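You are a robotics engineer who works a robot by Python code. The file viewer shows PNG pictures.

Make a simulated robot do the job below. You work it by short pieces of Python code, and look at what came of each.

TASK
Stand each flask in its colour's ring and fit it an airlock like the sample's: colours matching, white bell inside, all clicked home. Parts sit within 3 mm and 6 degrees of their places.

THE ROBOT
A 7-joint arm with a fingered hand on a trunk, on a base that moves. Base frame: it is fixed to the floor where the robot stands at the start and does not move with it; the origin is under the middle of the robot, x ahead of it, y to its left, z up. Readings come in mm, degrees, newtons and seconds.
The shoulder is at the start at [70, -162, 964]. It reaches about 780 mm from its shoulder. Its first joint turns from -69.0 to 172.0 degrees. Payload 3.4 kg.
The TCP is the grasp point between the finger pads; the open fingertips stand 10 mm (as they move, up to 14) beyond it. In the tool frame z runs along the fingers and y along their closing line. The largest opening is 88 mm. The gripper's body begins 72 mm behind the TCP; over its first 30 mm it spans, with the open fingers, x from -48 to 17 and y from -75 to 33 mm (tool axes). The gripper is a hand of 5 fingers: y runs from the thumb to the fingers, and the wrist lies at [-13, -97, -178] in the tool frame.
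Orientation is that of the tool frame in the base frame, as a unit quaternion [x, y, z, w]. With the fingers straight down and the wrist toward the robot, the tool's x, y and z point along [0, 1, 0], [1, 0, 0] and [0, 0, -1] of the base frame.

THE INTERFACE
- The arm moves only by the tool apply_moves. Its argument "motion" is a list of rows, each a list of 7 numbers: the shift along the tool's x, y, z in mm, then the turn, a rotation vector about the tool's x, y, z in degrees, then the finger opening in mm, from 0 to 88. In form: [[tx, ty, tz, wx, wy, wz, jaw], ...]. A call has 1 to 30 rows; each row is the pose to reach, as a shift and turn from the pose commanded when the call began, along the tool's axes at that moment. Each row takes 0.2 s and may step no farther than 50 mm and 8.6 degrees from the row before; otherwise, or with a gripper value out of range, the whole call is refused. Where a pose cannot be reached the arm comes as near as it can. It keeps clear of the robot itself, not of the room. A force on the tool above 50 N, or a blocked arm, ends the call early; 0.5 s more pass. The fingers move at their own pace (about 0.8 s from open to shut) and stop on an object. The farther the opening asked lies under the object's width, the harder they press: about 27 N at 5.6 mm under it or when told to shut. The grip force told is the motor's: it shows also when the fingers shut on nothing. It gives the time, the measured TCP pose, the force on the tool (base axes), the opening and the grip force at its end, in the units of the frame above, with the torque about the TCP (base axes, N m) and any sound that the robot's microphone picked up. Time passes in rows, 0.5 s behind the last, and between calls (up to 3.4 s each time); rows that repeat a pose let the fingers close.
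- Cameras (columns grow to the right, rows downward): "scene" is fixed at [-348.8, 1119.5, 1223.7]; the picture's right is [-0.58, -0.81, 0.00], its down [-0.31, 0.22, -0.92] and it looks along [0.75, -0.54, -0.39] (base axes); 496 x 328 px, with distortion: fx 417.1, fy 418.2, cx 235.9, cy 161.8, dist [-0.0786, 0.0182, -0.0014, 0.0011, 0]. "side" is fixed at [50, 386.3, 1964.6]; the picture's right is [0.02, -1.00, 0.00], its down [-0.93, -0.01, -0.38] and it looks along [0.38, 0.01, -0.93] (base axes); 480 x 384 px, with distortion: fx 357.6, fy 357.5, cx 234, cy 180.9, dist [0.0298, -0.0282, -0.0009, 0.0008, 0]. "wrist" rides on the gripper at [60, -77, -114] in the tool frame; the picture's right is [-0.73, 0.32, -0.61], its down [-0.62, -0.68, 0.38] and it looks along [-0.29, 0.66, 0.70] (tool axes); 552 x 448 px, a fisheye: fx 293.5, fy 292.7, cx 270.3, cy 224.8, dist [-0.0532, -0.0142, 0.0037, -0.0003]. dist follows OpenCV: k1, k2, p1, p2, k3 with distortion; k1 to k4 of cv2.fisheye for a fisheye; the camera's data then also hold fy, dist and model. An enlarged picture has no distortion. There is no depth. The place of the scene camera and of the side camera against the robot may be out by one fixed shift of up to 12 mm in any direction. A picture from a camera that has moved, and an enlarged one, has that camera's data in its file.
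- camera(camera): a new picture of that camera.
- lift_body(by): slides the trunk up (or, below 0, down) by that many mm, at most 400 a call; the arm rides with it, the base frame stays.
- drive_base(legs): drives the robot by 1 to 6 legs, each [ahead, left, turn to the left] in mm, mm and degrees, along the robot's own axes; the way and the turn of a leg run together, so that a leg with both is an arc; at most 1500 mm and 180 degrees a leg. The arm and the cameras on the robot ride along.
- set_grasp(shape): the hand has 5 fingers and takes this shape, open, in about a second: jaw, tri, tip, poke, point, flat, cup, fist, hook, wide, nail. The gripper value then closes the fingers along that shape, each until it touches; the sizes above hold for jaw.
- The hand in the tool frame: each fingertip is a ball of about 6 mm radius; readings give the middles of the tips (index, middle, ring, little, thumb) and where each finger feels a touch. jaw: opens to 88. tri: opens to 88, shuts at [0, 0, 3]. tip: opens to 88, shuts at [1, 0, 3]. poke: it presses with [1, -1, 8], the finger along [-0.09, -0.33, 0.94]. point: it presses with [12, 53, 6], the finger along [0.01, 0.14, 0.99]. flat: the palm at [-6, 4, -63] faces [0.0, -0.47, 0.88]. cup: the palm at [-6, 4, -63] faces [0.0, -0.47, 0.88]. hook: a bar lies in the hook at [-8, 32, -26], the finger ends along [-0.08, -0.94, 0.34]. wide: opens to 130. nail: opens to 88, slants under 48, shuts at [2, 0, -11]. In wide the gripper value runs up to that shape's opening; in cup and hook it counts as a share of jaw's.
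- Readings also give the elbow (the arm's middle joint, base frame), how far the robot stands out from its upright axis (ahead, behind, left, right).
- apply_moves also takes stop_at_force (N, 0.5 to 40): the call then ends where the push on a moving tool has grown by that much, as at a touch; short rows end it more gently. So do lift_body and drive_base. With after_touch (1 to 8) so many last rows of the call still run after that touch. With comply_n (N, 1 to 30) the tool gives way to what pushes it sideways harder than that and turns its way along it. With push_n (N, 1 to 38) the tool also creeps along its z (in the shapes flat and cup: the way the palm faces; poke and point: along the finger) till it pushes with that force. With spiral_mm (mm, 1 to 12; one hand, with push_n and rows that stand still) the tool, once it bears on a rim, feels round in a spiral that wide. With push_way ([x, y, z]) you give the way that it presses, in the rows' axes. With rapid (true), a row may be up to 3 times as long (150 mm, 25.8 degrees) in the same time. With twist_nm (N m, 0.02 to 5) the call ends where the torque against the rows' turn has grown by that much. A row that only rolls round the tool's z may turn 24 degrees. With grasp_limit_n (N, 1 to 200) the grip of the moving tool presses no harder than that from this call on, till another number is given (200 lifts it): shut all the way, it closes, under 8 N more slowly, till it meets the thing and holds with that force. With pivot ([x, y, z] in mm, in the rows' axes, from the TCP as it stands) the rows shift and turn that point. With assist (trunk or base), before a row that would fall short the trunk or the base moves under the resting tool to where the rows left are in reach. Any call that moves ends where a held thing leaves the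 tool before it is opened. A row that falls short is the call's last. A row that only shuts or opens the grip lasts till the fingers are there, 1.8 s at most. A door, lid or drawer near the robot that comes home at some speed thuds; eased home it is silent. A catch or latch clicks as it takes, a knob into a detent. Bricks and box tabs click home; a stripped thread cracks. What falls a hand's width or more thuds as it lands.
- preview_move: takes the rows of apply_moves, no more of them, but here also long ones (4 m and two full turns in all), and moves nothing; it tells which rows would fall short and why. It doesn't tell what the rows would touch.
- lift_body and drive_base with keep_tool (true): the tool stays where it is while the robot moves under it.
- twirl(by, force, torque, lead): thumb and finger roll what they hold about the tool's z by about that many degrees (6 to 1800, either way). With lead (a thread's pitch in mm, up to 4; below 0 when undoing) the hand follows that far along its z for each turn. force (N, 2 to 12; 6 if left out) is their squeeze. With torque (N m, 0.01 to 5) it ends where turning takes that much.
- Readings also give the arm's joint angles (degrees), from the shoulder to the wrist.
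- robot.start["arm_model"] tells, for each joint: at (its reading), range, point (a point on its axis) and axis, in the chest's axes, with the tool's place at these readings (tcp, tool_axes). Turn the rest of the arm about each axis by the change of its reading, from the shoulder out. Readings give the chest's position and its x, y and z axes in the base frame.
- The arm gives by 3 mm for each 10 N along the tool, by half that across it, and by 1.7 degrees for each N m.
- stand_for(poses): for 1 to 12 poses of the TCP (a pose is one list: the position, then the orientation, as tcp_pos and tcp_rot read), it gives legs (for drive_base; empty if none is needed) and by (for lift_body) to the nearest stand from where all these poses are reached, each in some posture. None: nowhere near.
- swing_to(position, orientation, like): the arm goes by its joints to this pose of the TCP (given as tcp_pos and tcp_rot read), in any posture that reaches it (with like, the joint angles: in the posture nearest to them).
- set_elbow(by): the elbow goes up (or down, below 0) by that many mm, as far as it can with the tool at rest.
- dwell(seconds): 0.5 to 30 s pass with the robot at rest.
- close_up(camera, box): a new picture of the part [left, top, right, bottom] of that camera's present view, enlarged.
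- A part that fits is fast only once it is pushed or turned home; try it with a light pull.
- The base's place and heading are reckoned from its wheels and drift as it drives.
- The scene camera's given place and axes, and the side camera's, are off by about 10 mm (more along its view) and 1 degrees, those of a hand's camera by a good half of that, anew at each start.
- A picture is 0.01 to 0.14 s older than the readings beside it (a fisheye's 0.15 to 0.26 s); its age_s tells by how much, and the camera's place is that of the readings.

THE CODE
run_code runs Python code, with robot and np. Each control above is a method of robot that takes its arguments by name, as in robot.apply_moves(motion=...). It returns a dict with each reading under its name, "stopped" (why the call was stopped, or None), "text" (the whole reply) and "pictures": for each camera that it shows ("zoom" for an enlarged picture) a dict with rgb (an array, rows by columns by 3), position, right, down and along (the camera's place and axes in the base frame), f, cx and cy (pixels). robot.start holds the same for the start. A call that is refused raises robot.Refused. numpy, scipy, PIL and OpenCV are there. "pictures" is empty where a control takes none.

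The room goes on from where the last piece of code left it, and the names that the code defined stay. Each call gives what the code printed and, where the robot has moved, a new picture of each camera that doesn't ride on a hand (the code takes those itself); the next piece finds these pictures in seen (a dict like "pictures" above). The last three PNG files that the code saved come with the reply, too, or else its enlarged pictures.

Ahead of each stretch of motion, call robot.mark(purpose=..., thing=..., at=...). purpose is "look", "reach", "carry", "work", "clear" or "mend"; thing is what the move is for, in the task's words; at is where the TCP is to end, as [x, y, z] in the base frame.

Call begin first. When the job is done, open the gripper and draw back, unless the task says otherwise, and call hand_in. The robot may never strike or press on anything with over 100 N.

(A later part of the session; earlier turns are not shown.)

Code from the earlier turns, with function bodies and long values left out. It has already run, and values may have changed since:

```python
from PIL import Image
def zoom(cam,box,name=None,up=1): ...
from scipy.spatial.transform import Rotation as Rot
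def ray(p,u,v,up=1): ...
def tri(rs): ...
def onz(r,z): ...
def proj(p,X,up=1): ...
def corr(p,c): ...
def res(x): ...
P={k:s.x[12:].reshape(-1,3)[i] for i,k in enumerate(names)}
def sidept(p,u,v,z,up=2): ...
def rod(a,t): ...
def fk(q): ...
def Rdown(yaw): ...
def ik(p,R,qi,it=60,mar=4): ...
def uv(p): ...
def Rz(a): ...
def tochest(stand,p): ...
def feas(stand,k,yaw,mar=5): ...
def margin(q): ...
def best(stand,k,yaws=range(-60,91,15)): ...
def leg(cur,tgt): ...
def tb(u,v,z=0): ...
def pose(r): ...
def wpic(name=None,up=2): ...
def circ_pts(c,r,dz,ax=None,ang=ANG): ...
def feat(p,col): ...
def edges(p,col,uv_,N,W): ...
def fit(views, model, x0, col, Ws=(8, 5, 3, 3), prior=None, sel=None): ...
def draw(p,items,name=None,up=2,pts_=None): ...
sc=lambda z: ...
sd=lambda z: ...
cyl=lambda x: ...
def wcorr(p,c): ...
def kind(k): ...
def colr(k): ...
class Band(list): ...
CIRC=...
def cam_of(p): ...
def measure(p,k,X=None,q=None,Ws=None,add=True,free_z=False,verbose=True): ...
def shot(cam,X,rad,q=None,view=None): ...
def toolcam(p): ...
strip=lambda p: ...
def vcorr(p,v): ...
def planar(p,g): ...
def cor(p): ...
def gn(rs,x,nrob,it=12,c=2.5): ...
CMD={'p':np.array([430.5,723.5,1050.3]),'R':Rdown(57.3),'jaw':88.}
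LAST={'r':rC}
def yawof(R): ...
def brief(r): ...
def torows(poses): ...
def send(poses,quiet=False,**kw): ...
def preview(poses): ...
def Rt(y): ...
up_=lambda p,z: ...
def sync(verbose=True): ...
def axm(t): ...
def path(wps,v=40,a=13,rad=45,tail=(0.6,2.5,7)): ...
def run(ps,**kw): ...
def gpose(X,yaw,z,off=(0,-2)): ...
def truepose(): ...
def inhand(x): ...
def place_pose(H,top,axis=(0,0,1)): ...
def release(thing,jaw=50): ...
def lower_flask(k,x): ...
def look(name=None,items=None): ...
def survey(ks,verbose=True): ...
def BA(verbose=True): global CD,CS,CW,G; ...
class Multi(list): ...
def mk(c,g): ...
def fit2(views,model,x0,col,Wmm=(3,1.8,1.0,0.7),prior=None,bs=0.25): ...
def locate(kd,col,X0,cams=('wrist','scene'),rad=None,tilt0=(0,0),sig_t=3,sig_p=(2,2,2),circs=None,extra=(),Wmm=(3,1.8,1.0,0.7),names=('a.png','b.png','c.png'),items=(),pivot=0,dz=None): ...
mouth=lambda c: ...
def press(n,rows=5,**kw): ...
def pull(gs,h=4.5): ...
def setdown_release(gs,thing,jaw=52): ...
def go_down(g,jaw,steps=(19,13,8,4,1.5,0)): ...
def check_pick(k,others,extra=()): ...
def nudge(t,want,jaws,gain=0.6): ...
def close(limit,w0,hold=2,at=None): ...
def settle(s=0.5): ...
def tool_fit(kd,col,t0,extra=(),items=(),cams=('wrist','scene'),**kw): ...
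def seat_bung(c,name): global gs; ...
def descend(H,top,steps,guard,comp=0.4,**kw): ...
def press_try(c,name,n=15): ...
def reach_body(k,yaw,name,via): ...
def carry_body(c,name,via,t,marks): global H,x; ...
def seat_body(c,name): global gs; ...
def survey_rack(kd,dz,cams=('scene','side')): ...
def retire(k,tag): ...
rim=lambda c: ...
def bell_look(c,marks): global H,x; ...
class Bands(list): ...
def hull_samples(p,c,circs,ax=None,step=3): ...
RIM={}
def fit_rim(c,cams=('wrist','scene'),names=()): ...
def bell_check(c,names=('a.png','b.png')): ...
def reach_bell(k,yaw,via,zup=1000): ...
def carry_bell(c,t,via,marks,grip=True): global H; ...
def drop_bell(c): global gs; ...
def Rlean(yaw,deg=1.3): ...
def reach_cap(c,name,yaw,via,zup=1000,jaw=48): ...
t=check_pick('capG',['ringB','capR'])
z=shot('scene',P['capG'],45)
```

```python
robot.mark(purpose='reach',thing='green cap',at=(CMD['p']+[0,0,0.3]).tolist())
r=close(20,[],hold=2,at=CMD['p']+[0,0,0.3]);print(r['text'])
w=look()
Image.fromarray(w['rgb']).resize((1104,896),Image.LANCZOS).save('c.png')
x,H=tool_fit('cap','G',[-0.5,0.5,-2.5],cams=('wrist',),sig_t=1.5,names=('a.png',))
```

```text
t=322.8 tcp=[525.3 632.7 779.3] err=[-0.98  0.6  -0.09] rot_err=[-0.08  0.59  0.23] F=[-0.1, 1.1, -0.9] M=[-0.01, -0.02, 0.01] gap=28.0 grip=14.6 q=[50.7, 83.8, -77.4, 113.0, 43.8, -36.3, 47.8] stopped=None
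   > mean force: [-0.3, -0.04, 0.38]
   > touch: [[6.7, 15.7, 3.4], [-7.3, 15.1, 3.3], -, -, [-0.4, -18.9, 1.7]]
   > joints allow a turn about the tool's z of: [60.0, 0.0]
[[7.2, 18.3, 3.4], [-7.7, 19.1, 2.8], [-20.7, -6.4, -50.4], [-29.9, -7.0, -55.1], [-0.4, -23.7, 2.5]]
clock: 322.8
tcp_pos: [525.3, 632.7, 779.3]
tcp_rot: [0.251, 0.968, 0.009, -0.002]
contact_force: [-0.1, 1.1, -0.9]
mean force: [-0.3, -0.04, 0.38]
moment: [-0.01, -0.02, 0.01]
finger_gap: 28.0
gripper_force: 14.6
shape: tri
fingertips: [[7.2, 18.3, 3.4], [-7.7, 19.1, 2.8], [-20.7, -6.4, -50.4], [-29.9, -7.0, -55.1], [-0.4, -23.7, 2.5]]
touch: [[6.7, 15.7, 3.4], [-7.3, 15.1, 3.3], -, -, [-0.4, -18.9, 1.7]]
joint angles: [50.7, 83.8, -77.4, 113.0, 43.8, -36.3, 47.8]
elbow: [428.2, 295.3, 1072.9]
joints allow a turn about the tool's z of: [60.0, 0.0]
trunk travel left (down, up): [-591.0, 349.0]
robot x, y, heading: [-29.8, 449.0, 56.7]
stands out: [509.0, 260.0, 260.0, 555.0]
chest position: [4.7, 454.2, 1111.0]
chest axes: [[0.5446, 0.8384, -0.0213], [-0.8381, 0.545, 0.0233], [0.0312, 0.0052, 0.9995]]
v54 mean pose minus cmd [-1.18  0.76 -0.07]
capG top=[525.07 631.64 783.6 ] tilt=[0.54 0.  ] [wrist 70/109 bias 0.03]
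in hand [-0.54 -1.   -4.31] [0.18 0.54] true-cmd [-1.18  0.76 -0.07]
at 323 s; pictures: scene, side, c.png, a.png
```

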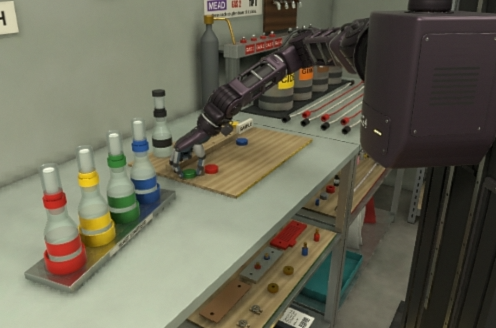

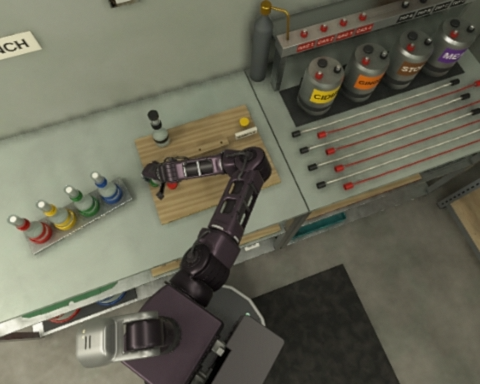

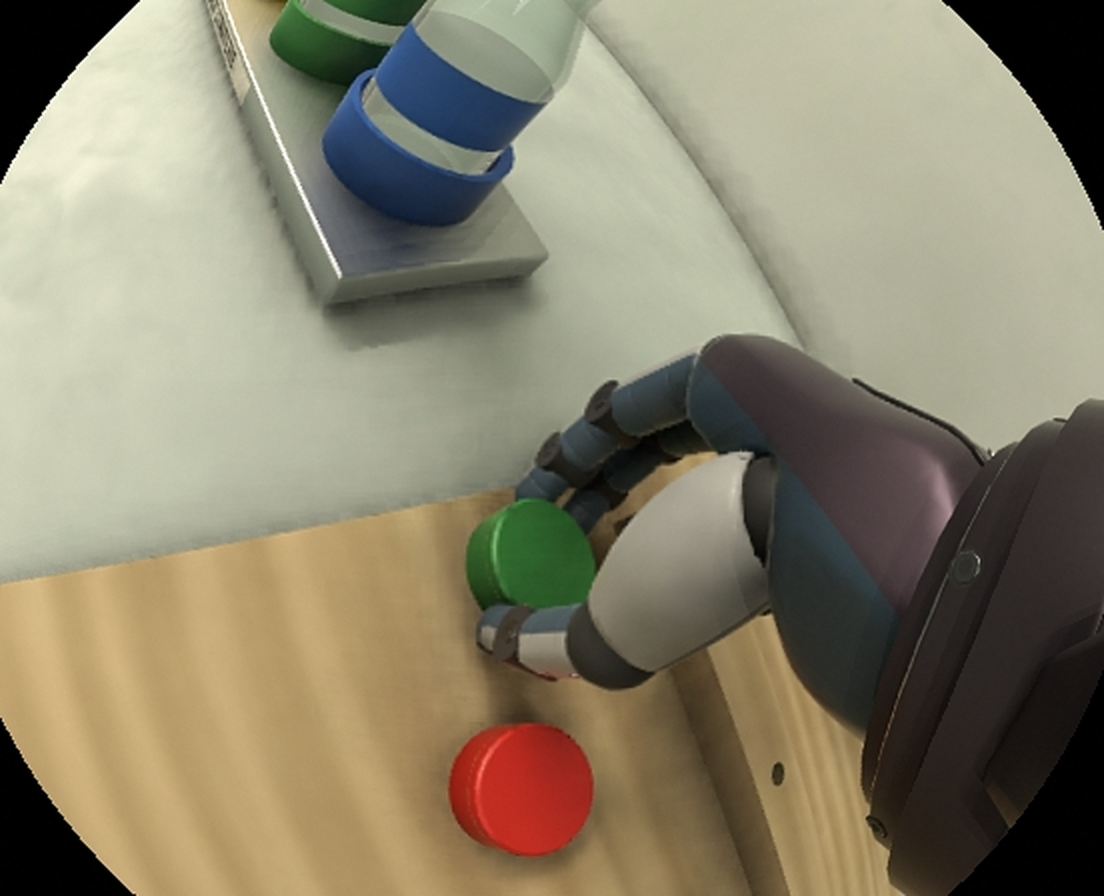

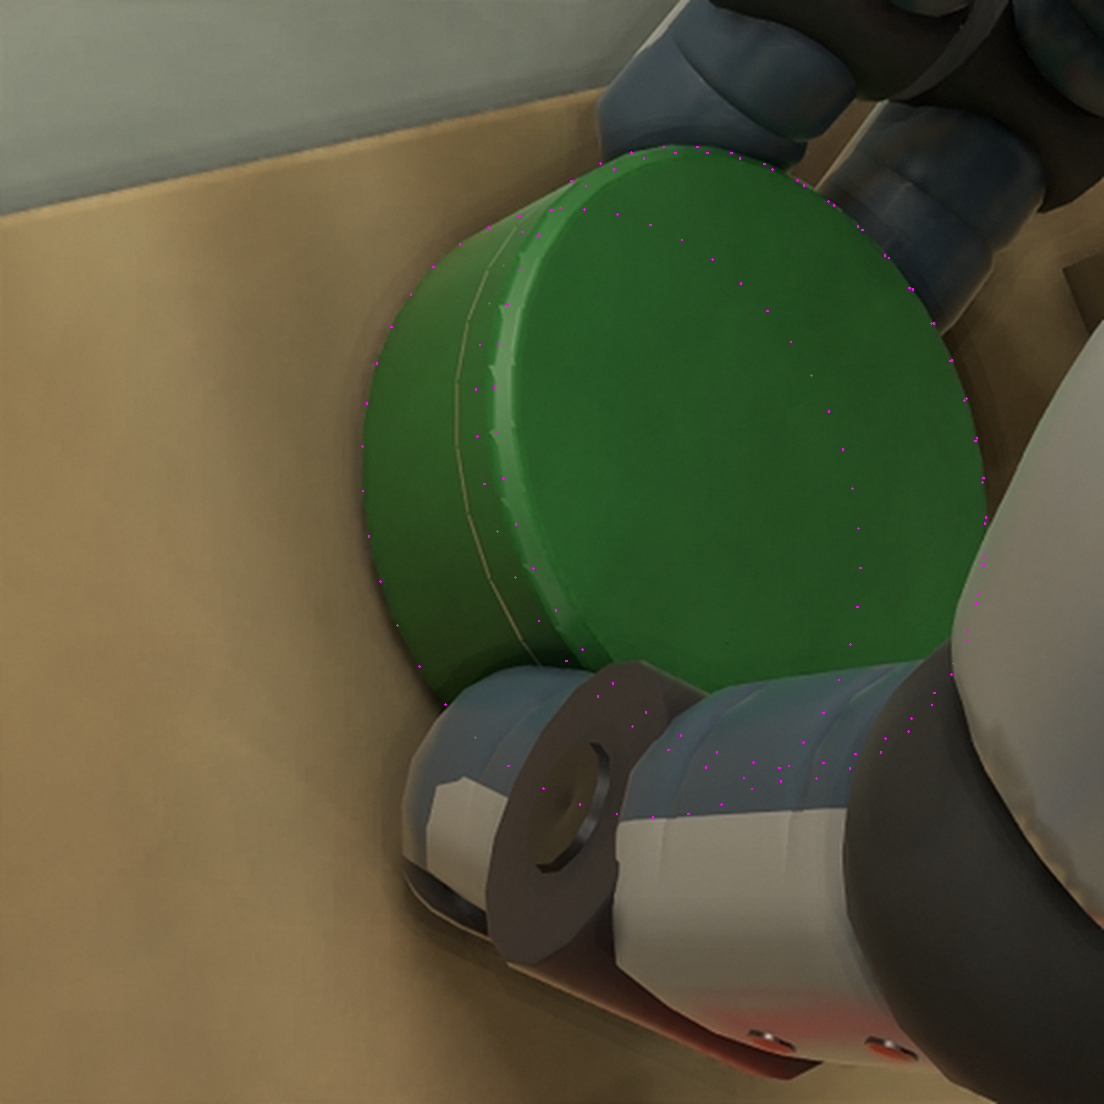

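```python
survey(['capR','ringB'],False);BA(False)
xr=locate('cap','R',P['capR'],cams=('wrist',),sig_t=0.3,names=('b.png',));print(xr[:3]-P['capR'])
x,H=tool_fit('cap','G',[-0.5,-1,-3.5],cams=('wrist','scene'),sig_t=1.5,names=('a.png','c.png'))
```

```text
capR top=[517.43 571.17 782.99] tilt=[-0.01 -0.05] [wrist 104/107 bias 0.03]
[-0.99  0.14  1.3 ]
capG top=[526.56 631.87 782.3 ] tilt=[ 0.07 -0.14] [wrist 69/109 bias 0.10] [scene 85/116 bias -0.07]
in hand [-0.85 -0.5  -3.51] [0.51 0.87] true-cmd [-0.21  0.69 -0.58]
at 323 s; pictures: b.png, a.png, c.png
```

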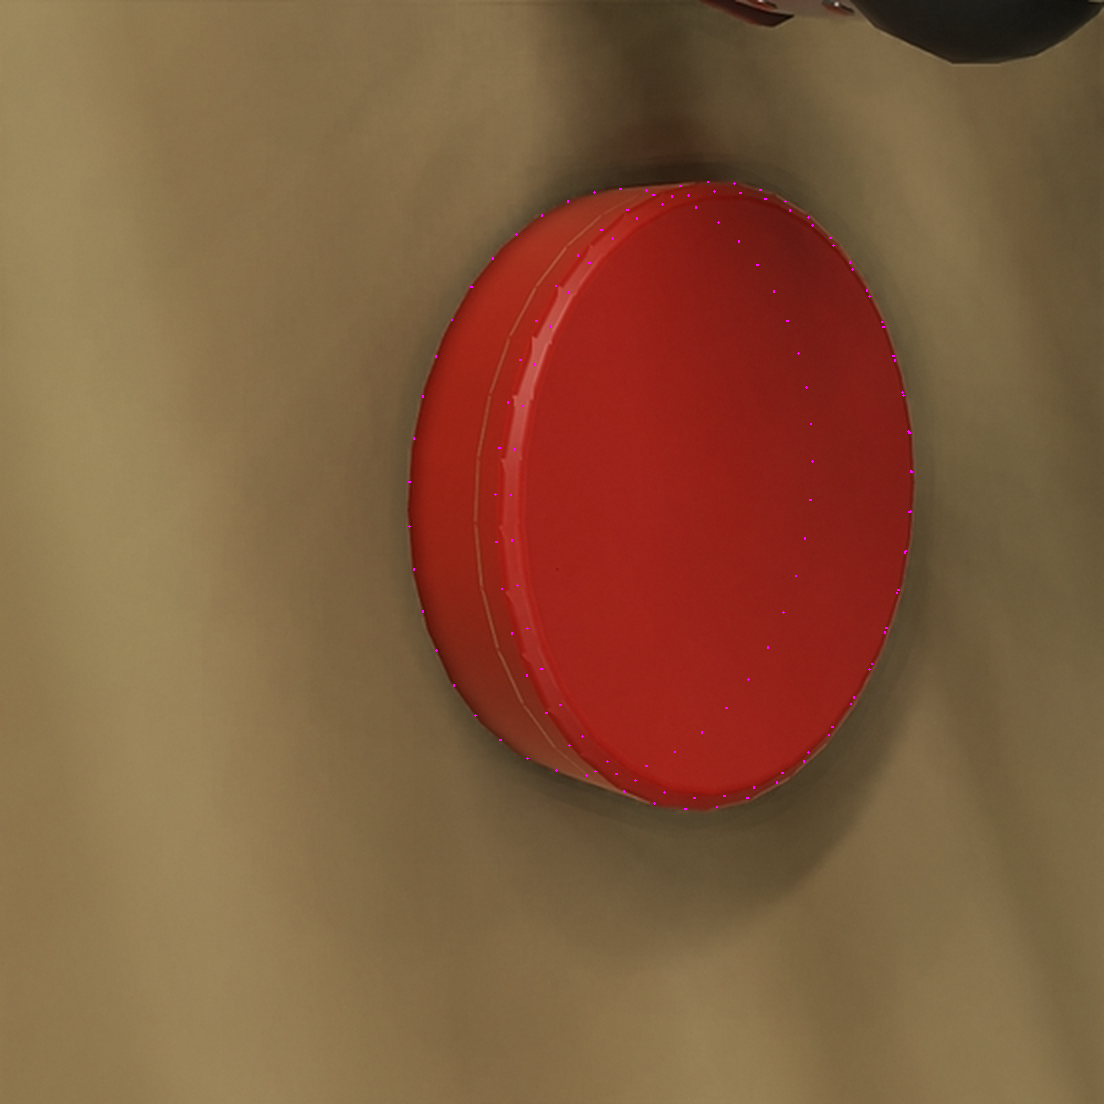

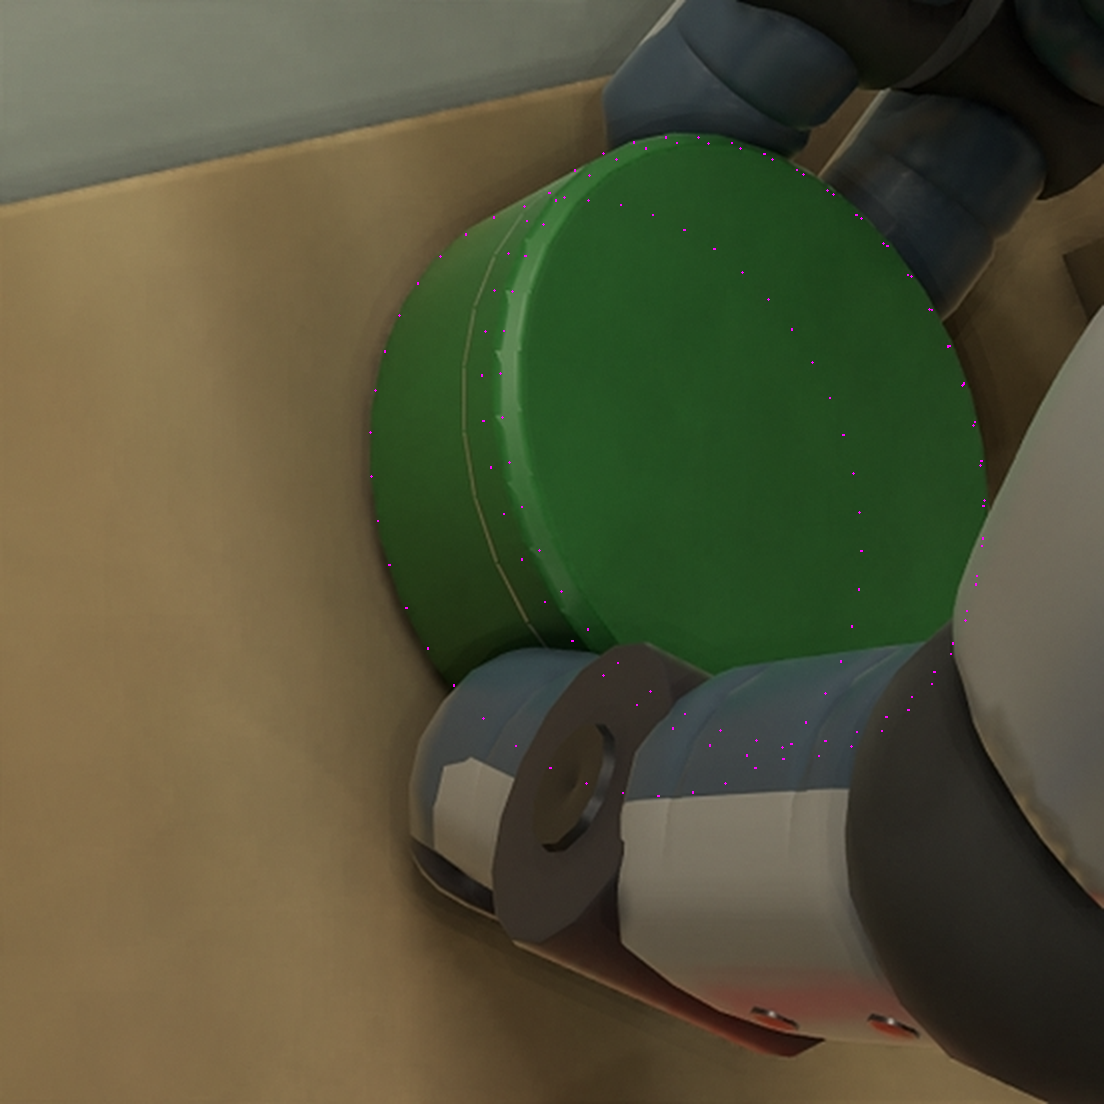

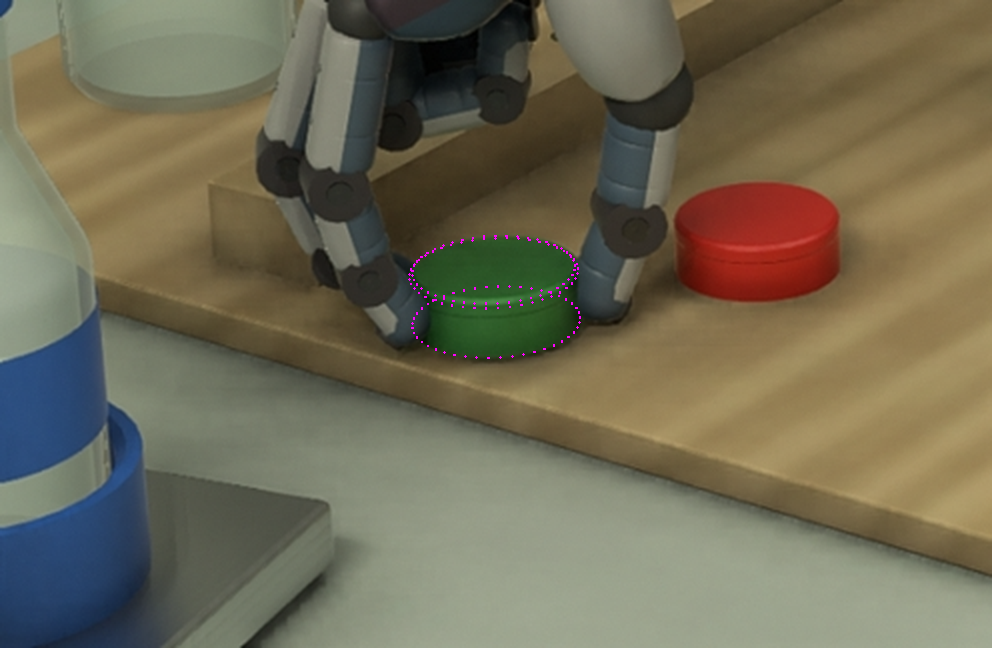

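```python
def carry_cap(c,name,H,via,zc=996,gap=8,yaw=55,rad0=60):
    t,a=H;R0=Rt(yaw);aw=R0@a;cr=np.cross(aw,[0,0,1.]);Rg=Rot.from_rotvec(cr).as_matrix()@R0
    g=RIM[c]+[0,0,3.6]-Rg@t;hov=RIM[c]+[0,0,gap+12.2]-Rg@t
    robot.mark(purpose='carry',thing=name,at=g.tolist())
    ps=path(via+[(up_(hov,zc),Rg,0),(hov,Rg,0)],v=42,a=13,rad=[rad0]+[90]*(len(via)-1)+[16]);print(len(ps))
    r=run(ps);r=settle();return r
def measure_cap(c,H,keys):
    w=look();survey(keys,False);BA(False)
    x,H=tool_fit('cap',c,H[0],sig_t=1.5,names=('a.png','b.png'))
    fit_rim(c);print('cap minus rim',x[:3]-RIM[c]);return x,H
HG=(np.array([-0.85,-0.4,-3.3]),H[1])
CMD['jaw']=0
r=carry_cap('G','green cap',HG,[(up_(CMD['p'],996),Rt(47),0)]);print(r['fingertips'],r['touch'] if 'touch' in r else '')
x,H=measure_cap('G',HG,['ringR','ringY','ringG','ringB'])
```

```text
17
t=326.5 tcp=[432.4 847.8 975.8] err=[ 2.35 -0.55  0.66] rot_err=[-0.01 -0.05 -0.18] F=[-0.5, 0.5, 0.0] M=[0.01, 0.0, -0.03] gap=26.8 grip=14.1 q=[86.6, 48.1, -73.8, 101.8, 67.5, -72.3, 35.2] stopped=None
   > touch: [[6.2, 14.6, 3.1], [-7.6, 16.2, 3.0], -, -, [-0.8, -18.9, 2.4]]
   > joints allow a turn about the tool's z of: [100.0, -70.0]
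t=327.1 tcp=[430.8 848.6 976.8] err=[0.75 0.25 1.66] rot_err=[-0.1   0.19  0.17] F=[0.0, -0.2, -0.3] M=[0.01, -0.01, -0.02] gap=26.8 grip=14.0 q=[86.4, 48.2, -73.7, 101.5, 68.1, -72.1, 34.6] stopped=None
   > mean force: [-0.04, -0.15, -0.72]
   > touch: [[6.9, 14.2, 3.1], [-7.3, 16.1, 2.7], -, -, [-1.3, -18.9, 1.8]]
[[7.9, 17.4, 3.1], [-7.5, 19.7, 3.2], [-21.0, -3.8, -54.6], [-30.8, -4.8, -58.8], [-0.4, -23.7, 2.5]] [[6.9, 14.2, 3.1], [-7.3, 16.1, 2.7], None, None, [-1.3, -18.9, 1.8]]
v55 mean pose minus cmd [ 1.33 -0.07  0.27]
capG top=[432.83 847.26 978.21] tilt=[-0.46  1.11] [wrist 71/110 bias 0.10] [scene 94/118 bias -0.02]
in hand [-1.78 -0.28 -3.4 ] [-0.24  1.46] true-cmd [ 1.1  -0.33 -0.31]
stkG top=[430.9  847.75 958.41] tilt=[-0.08  0.35] [wrist 83/94 bias 0.04] [scene 107/131 bias 0.15]
rim G [430.9  847.75 958.41] vs bung [0.49 0.28 0.68]
cap minus rim [ 1.93 -0.49 19.79]
at 327 s; pictures: scene, side, a.png, b.png
```

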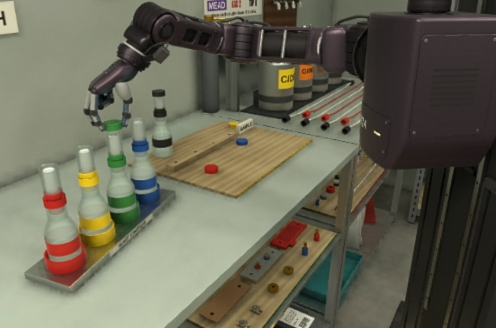

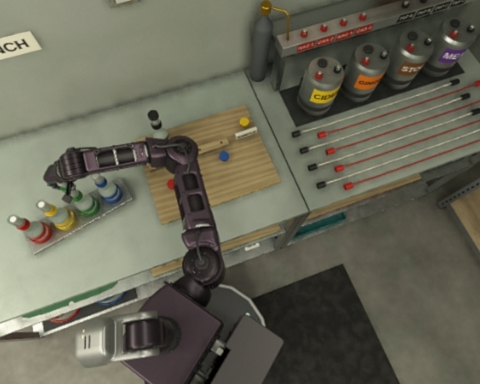

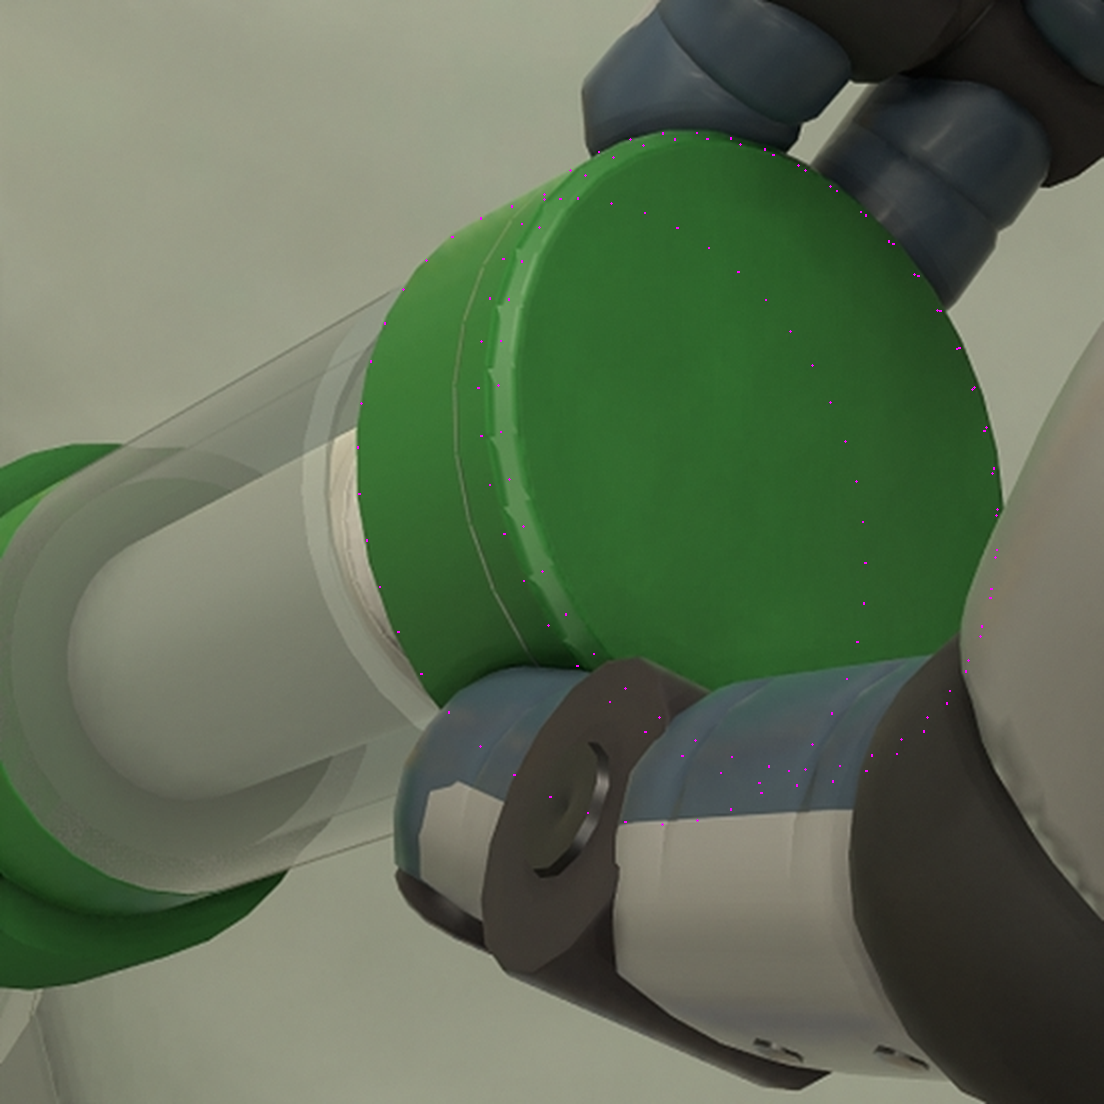

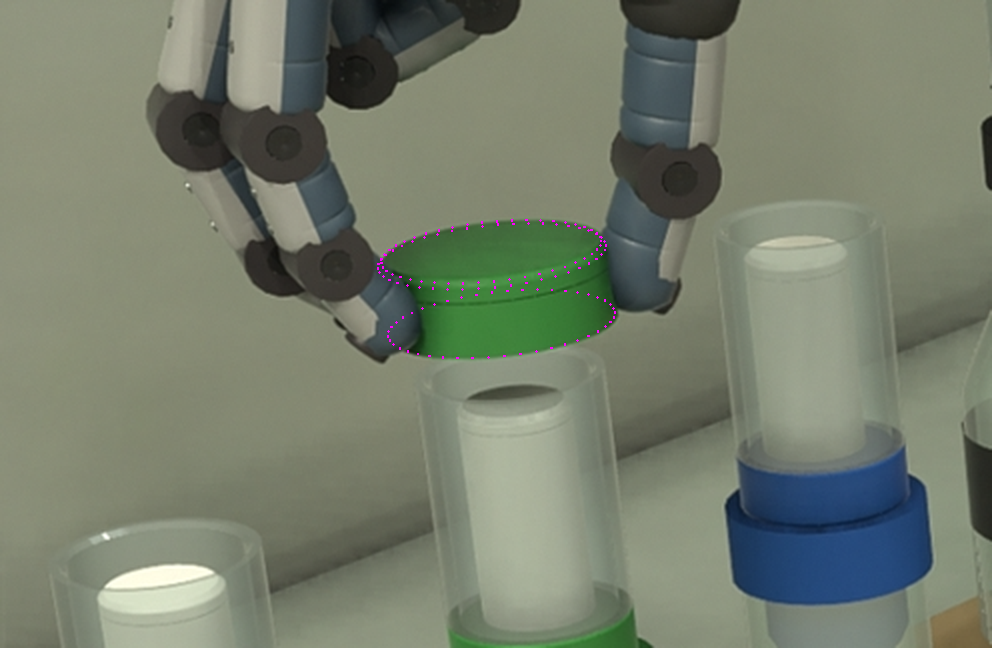

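```python
for rr in (17.75,17.9,18.0):
    s=rr/17.75
    print(rr);x_,H_=tool_fit('cap','G',H[0],sig_t=1.5,names=(),circs=[(17.1*s,0),(rr,-0.8),(rr,-12.2*s)]);print(x_[:3]-RIM['G'])
    x_,H_=tool_fit('cap','G',H[0],sig_t=1.5,names=(),cams=('wrist',),circs=[(17.1*s,0),(rr,-0.8),(rr,-12.2*s)]);print(x_[:3]-RIM['G'])
print(LAST['r']['touch'])
```

```text
17.75
capG top=[432.91 847.23 978.1 ] tilt=[-0.38  1.16] [wrist 70/110 bias 0.11] [scene 92/118 bias 0.02]
in hand [-1.86 -0.29 -3.29] [-0.31  1.39] true-cmd [ 1.1  -0.33 -0.31]
[ 2.   -0.52 19.68]
capG top=[432.5  846.96 978.64] tilt=[0.55 0.21] [wrist 73/109 bias 0.01]
in hand [-1.53 -0.64 -3.83] [0.39 0.26] true-cmd [ 1.1  -0.33 -0.31]
[ 1.6  -0.79 20.22]
17.9
capG top=[433.1  847.25 978.09] tilt=[-0.29  1.46] [wrist 70/110 bias 0.06] [scene 90/118 bias -0.00]
in hand [-2.05 -0.23 -3.28] [-0.62  1.39] true-cmd [ 1.1  -0.33 -0.31]
[ 2.2  -0.5  19.68]
capG top=[433.02 847.32 977.98] tilt=[0.48 0.41] [wrist 72/109 bias -0.01]
in hand [-1.95 -0.18 -3.17] [0.21 0.38] true-cmd [ 1.1  -0.33 -0.31]
[ 2.11 -0.43 19.57]
18.0
capG top=[433.22 847.26 978.08] tilt=[-0.33  1.72] [wrist 71/110 bias 0.02] [scene 93/119 bias -0.02]
in hand [-2.16 -0.18 -3.28] [-0.86  1.49] true-cmd [ 1.1  -0.33 -0.31]
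[ 2.32 -0.49 19.67]
capG top=[433.39 847.58 977.51] tilt=[0.46 0.54] [wrist 74/110 bias -0.02]
in hand [-2.25  0.15 -2.7 ] [0.09 0.43] true-cmd [ 1.1  -0.33 -0.31]
[ 2.48 -0.17 19.1 ]
[[6.9, 14.2, 3.1], [-7.3, 16.1, 2.7], None, None, [-1.3, -18.9, 1.8]]
at 327 s; pictures: 714_zoom.png, 715_zoom.png, 716_zoom.png
```

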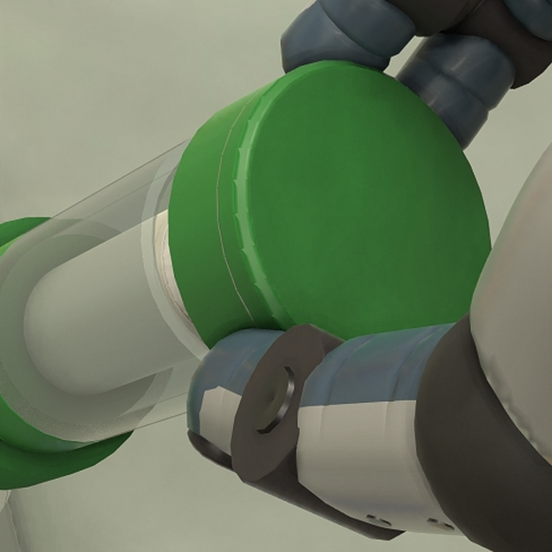

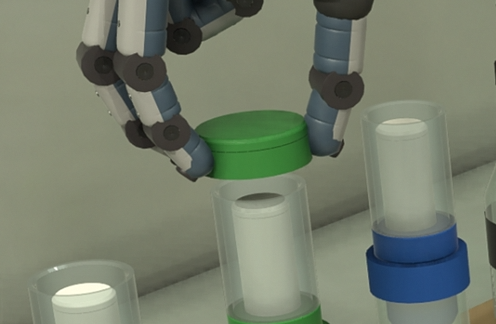

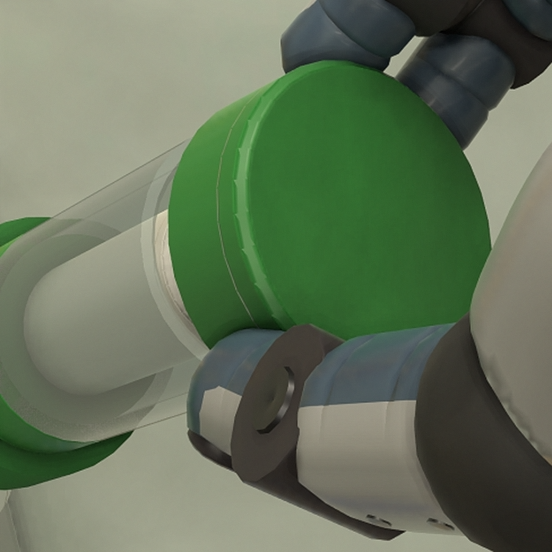

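```python
CAPC=[(17.25,0),(17.9,-0.8),(17.9,-12.3)]
def measure_cap(c,H,keys):
    w=look();survey(keys,False);BA(False)
    x1,H1=tool_fit('cap',c,H[0],sig_t=1.5,names=(),cams=('wrist',),circs=CAPC)
    x,H2=tool_fit('cap',c,H1[0],sig_t=1.5,names=('a.png','b.png'),circs=CAPC)
    a=H1[1]+H2[1];H=(0.35*H1[0]+0.65*H2[0],a/np.linalg.norm(a))
    fit_rim(c);print('cap minus rim',x[:3]-RIM[c],'H',H[0],np.degrees(H[1][:2]));return x,H
a=np.array([np.radians(-0.2),np.radians(0.9),-1]);H=(np.array([-2.0,-0.2,-3.25]),a/np.linalg.norm(a))
r,gs=descend(H,RIM['G']+[0,0,3.6],[11.5,10,8.7,7.5,6,4.5,3,1.5],5)
print(r['text'])
```

```text
t=330.1 tcp=[428.2 848.4 958.6] err=[-0.4  -0.22 -1.66] rot_err=[-0.03  0.32  0.05] F=[0.4, -0.5, 2.0] M=[-0.03, -0.02, -0.06] gap=26.9 grip=13.4 q=[84.7, 48.1, -74.3, 102.5, 65.6, -71.0, 35.9] stopped=None
   > touch: [[7.8, 14.4, 2.8], [-6.2, 16.7, 2.7], -, -, [0.2, -19.2, 2.3]]
   > joints allow a turn about the tool's z of: [100.0, -70.0]
tcp above seated -0.16128362315555478 cmd above 1.5 side [-0.84 -0.08]
clock: 330.1
tcp_pos: [428.2, 848.4, 958.6]
tcp_rot: [0.124, 0.992, 0.007, 0.0]
contact_force: [0.4, -0.5, 2.0]
moment: [-0.03, -0.02, -0.06]
finger_gap: 26.9
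gripper_force: 13.4
shape: tri
fingertips: [[7.9, 17.4, 3.1], [-7.5, 19.7, 3.2], [-21.0, -3.8, -54.6], [-30.8, -4.8, -58.8], [1.3, -22.5, 2.5]]
touch: [[7.8, 14.4, 2.8], [-6.2, 16.7, 2.7], -, -, [0.2, -19.2, 2.3]]
joint angles: [84.7, 48.1, -74.3, 102.5, 65.6, -71.0, 35.9]
elbow: [446.4, 492.7, 1092.5]
joints allow a turn about the tool's z of: [100.0, -70.0]
trunk travel left (down, up): [-591.0, 349.0]
robot x, y, heading: [-29.8, 449.0, 56.7]
stands out: [638.0, 260.0, 260.0, 469.0]
chest position: [5.7, 453.7, 1110.1]
chest axes: [[0.5447, 0.8384, -0.0222], [-0.8381, 0.5451, 0.0229], [0.0313, 0.0061, 0.9995]]
at 330 s; pictures: scene, side
```

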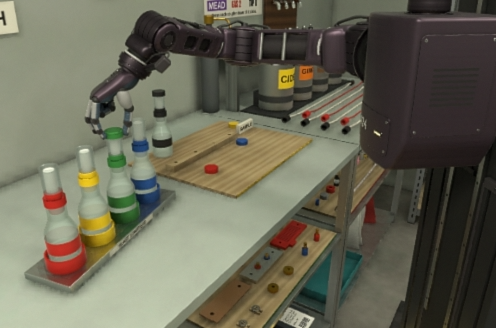

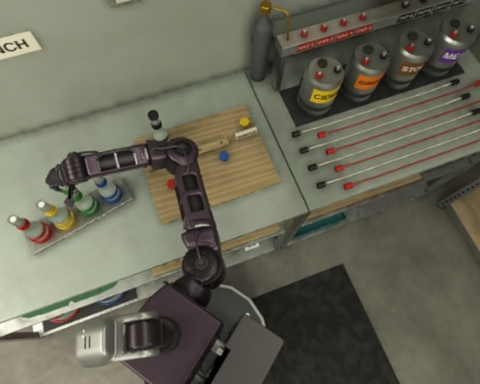

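```python
w=look();survey(['ringR','ringY','ringG','ringB'],False);BA(False)
x,H2=tool_fit('cap','G',H[0],sig_t=3,names=('a.png','b.png'),circs=CAPC,items=[(RIM['G'],[(14.7,0),(14.7,-42.8)],None,(0,255,255))]);print(x[:3]-RIM['G'])
```

```text
v56 mean pose minus cmd [-0.41 -0.01 -1.01]
capG top=[430.29 847.78 963.16] tilt=[-0.55 -0.73] [wrist 68/109 bias 0.07] [scene 90/118 bias -0.01]
in hand [-1.45 -0.29 -3.41] [0.93 1.23] true-cmd [ 0.37 -0.15 -0.51]
[-0.61  0.03  4.74]
at 330 s; pictures: a.png, b.png
```

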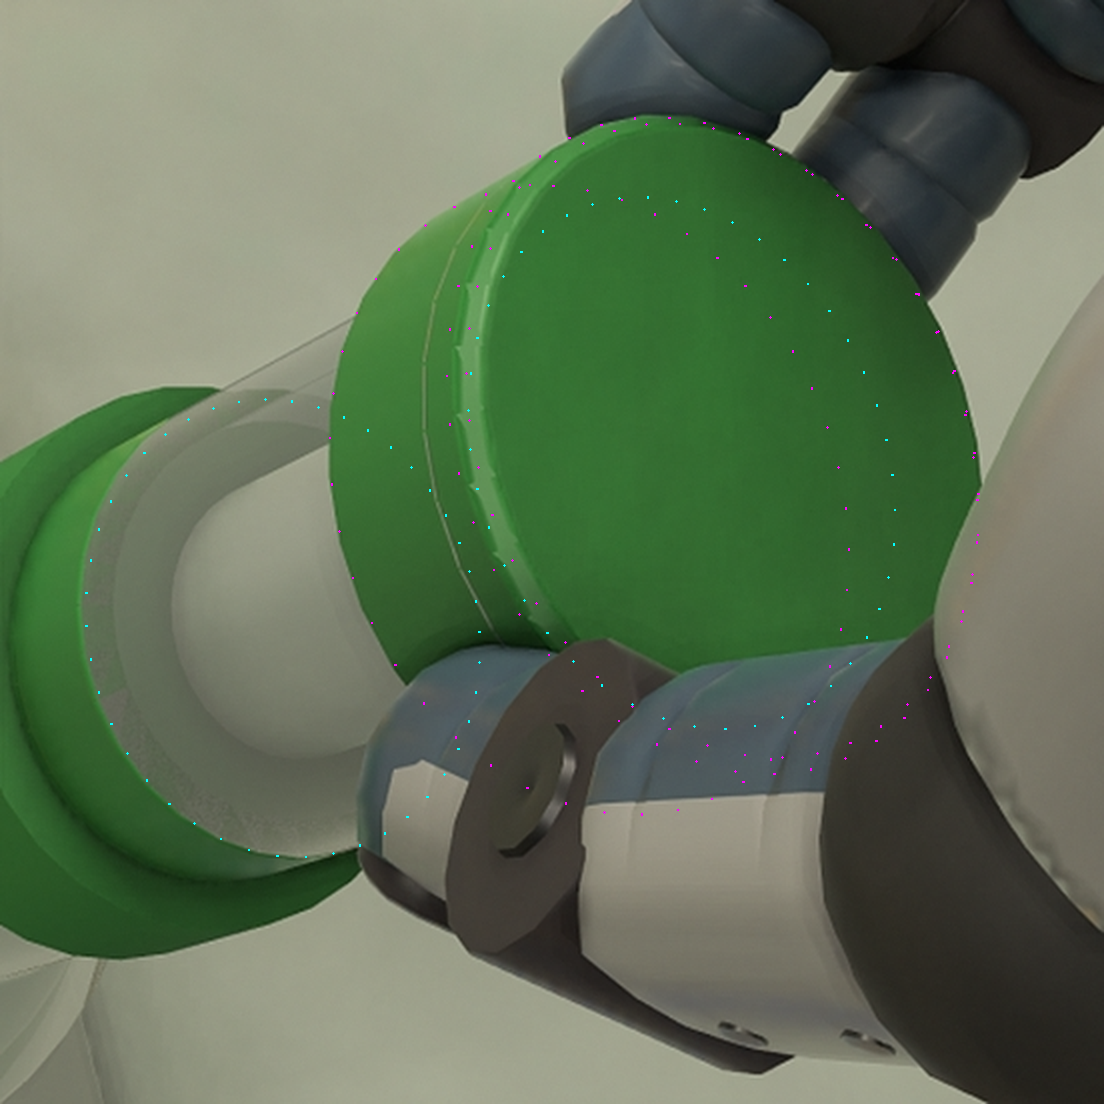

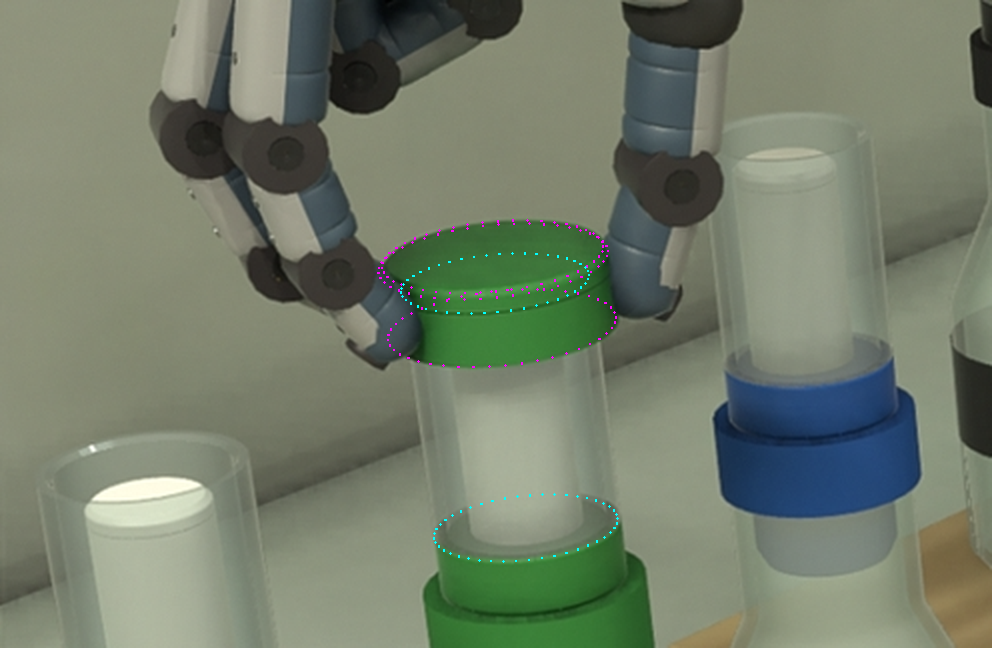

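```python
def press_cap(c,name,n=15):
    robot.mark(purpose='work',thing=name,at=gs.tolist())
    r=press(n);ok='snap' in r['text'] or 'click' in r['text'];print('pressed',pose(r)[0]-gs)
    if ok: r=pull(gs)
    z=shot('scene',RIM[c]+[0,0,-45],80);draw(cor(z),[(RIM[c]+[0,0,3.6],CAPC,None),(RIM[c],CIRC['stk'],None,(0,255,255))],'b.png')
    return ok and LAST['r']['mean force'][2]<-0.8
ok=press_cap('G','green cap');print(ok)
```

```text
t=331.4 tcp=[429.1 848.7 956.2] err=[ 0.5   0.08 -4.06] rot_err=[0.41 0.15 0.05] F=[0.6, 0.1, 12.5] M=[-0.01, -0.02, 0.0] gap=27.0 grip=20.3 q=[83.8, 48.2, -74.3, 102.2, 64.9, -70.1, 35.6] stopped=None
   > mean force: [0.65, 0.76, 9.02]
   > touch: [[6.5, 14.1, 2.9], [-7.7, 15.9, 1.4], -, -, [0.7, -19.4, 1.9]]
   > joints allow a turn about the tool's z of: [100.0, -70.0]
   > heard: snap
sync: dp [  0.39  -0.49 -10.8 ] dR [0.01 0.01 0.01] rms 0.72
pressed [ 0.06  0.22 -2.56]
t=332.6 tcp=[430.  849.6 962.6] err=[ 0.96  1.12 -0.66] rot_err=[0.08 0.29 0.15] F=[-0.4, 0.7, -1.5] M=[0.01, 0.0, 0.01] gap=26.0 grip=14.0 q=[84.8, 48.0, -73.9, 102.5, 65.8, -71.5, 35.7] stopped=None
   > mean force: [-0.32, 0.14, -1.39]
   > touch: [[6.7, 14.9, 2.7], [-6.8, 15.9, 2.4], -, -, [-1.8, -19.5, 2.1]]
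   > joints allow a turn about the tool's z of: [100.0, -70.0]
tcp above seated 3.838716376844445
True
at 333 s; pictures: scene, side, b.png
```

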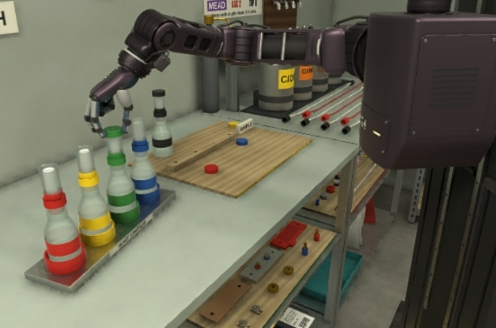

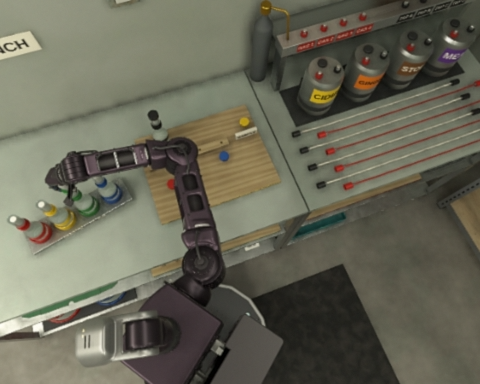

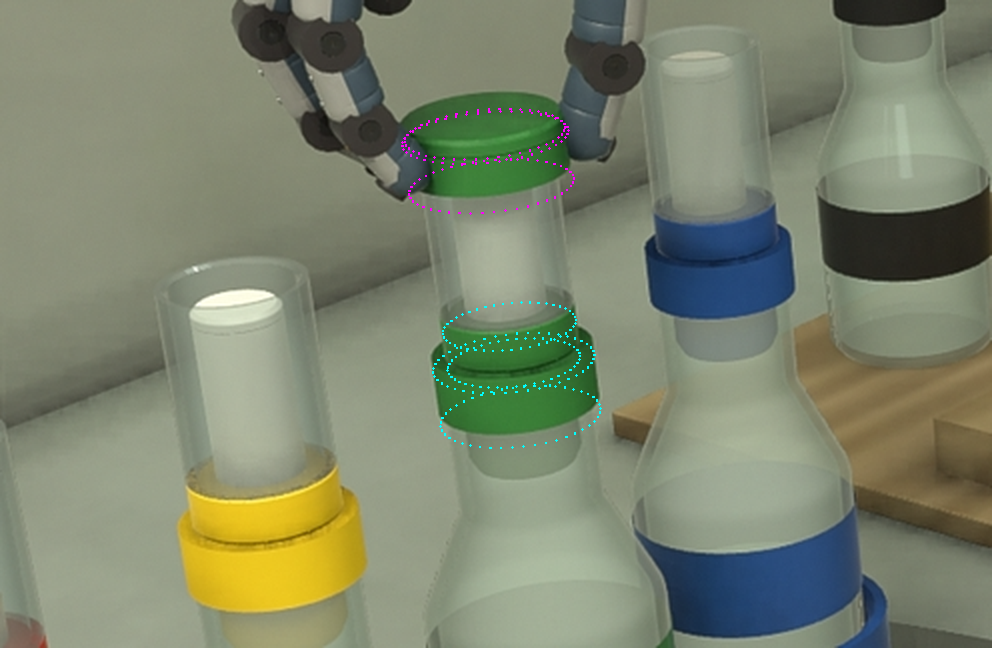

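```python
def reach_cap(c,name,yaw,via,zup=1000,jaw=48,dz=2.0,lean=1.0,jw=54):
    k='cap'+c;Rg=Rlean(yaw,lean);g=up_(P[k],P[k][2]-dz)-Rt(yaw)@[0.2,0.2,0]
    robot.mark(purpose='reach',thing=name,at=g.tolist())
    ps=path([(up_(CMD['p'],zup),None,max(CMD['jaw'],40))]+via+[(up_(g,890),Rg,jw),(g+[0,0,24],None,jw)],v=42,a=13,rad=[22]+[100]*len(via)+[55]);print(len(ps))
    r=run(ps)
    assert np.linalg.norm((pose(r)[0]-CMD['p'])[:2])<6
    h=24;r=send([(g+[0,0,s],CMD['R'],jaw+(jw-jaw)*s/h) for s in (19,14,9,5,2.5,1,0)],stop_at_force=4)
    if r['stopped']: sync()
    r=settle();print(r['fingertips']);return g
r=setdown_release(gs+[0,0,0.8],'green cap',jaw=52)
g=reach_cap('R','red cap',40,[(tb(264,440,1000),Rt(46),54)])
t=check_pick('capR',['ringB','ringG'])
z=shot('scene',RIM['G']+[0,0,-80],125);draw(cor(z),[(RIM['G']+[0,0,3.6],CAPC,None),(RIM['G'],CIRC['stk'],None,(0,255,255))],'b.png')
```

```text
t=334.5 tcp=[428.8 849.  957.5] err=[-0.24  0.52 -1.76] rot_err=[0.08 0.29 0.15] F=[0.0, 1.2, 0.5] M=[-0.04, 0.02, 0.02] gap=52.0 grip=0.0 q=[84.1, 48.1, -74.0, 102.4, 65.3, -71.0, 35.8] stopped=None
   > joints allow a turn about the tool's z of: [100.0, -70.0]
17
t=339.0 tcp=[518.3 571.3 804.6] err=[-0.17  0.54  0.9 ] rot_err=[-0.1   0.29  0.12] F=[0.6, 0.4, 0.8] M=[0.01, 0.01, 0.03] gap=53.8 grip=0.0 q=[61.9, 96.8, -89.9, 121.2, 47.9, -32.0, 43.8] stopped=None
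   > joints allow a turn about the tool's z of: [60.0, 0.0]
t=340.7 tcp=[519.1 571.3 779.4] err=[ 0.63  0.54 -0.3 ] rot_err=[-0.07  0.4   0.12] F=[-0.6, 0.6, 0.8] M=[-0.03, 0.03, -0.02] gap=48.3 grip=0.0 q=[59.4, 94.4, -92.1, 118.6, 41.2, -28.8, 49.3] stopped=None
   > joints allow a turn about the tool's z of: [60.0, 0.0]
t=341.2 tcp=[519.  571.2 779.5] err=[ 0.53  0.44 -0.2 ] rot_err=[-0.04  0.51  0.12] F=[0.3, -0.8, 0.9] M=[-0.02, -0.04, 0.01] gap=48.2 grip=0.1 q=[59.4, 94.4, -92.1, 118.6, 41.2, -28.9, 49.3] stopped=None
   > mean force: [0.13, -0.37, 0.01]
[[7.5, 29.7, 2.8], [-6.3, 29.6, 3.0], [-21.3, -6.0, -47.3], [-31.2, -7.0, -52.7], [0.1, -31.1, 3.3]]
v57 mean pose minus cmd [-0.21  0.52 -0.62]
ringG out of view
capR in tool [ 0.02 -0.06 -2.67] true-cmd [-0.05  0.36 -0.66]
at 341 s; pictures: scene, side, a.png, b.png
```

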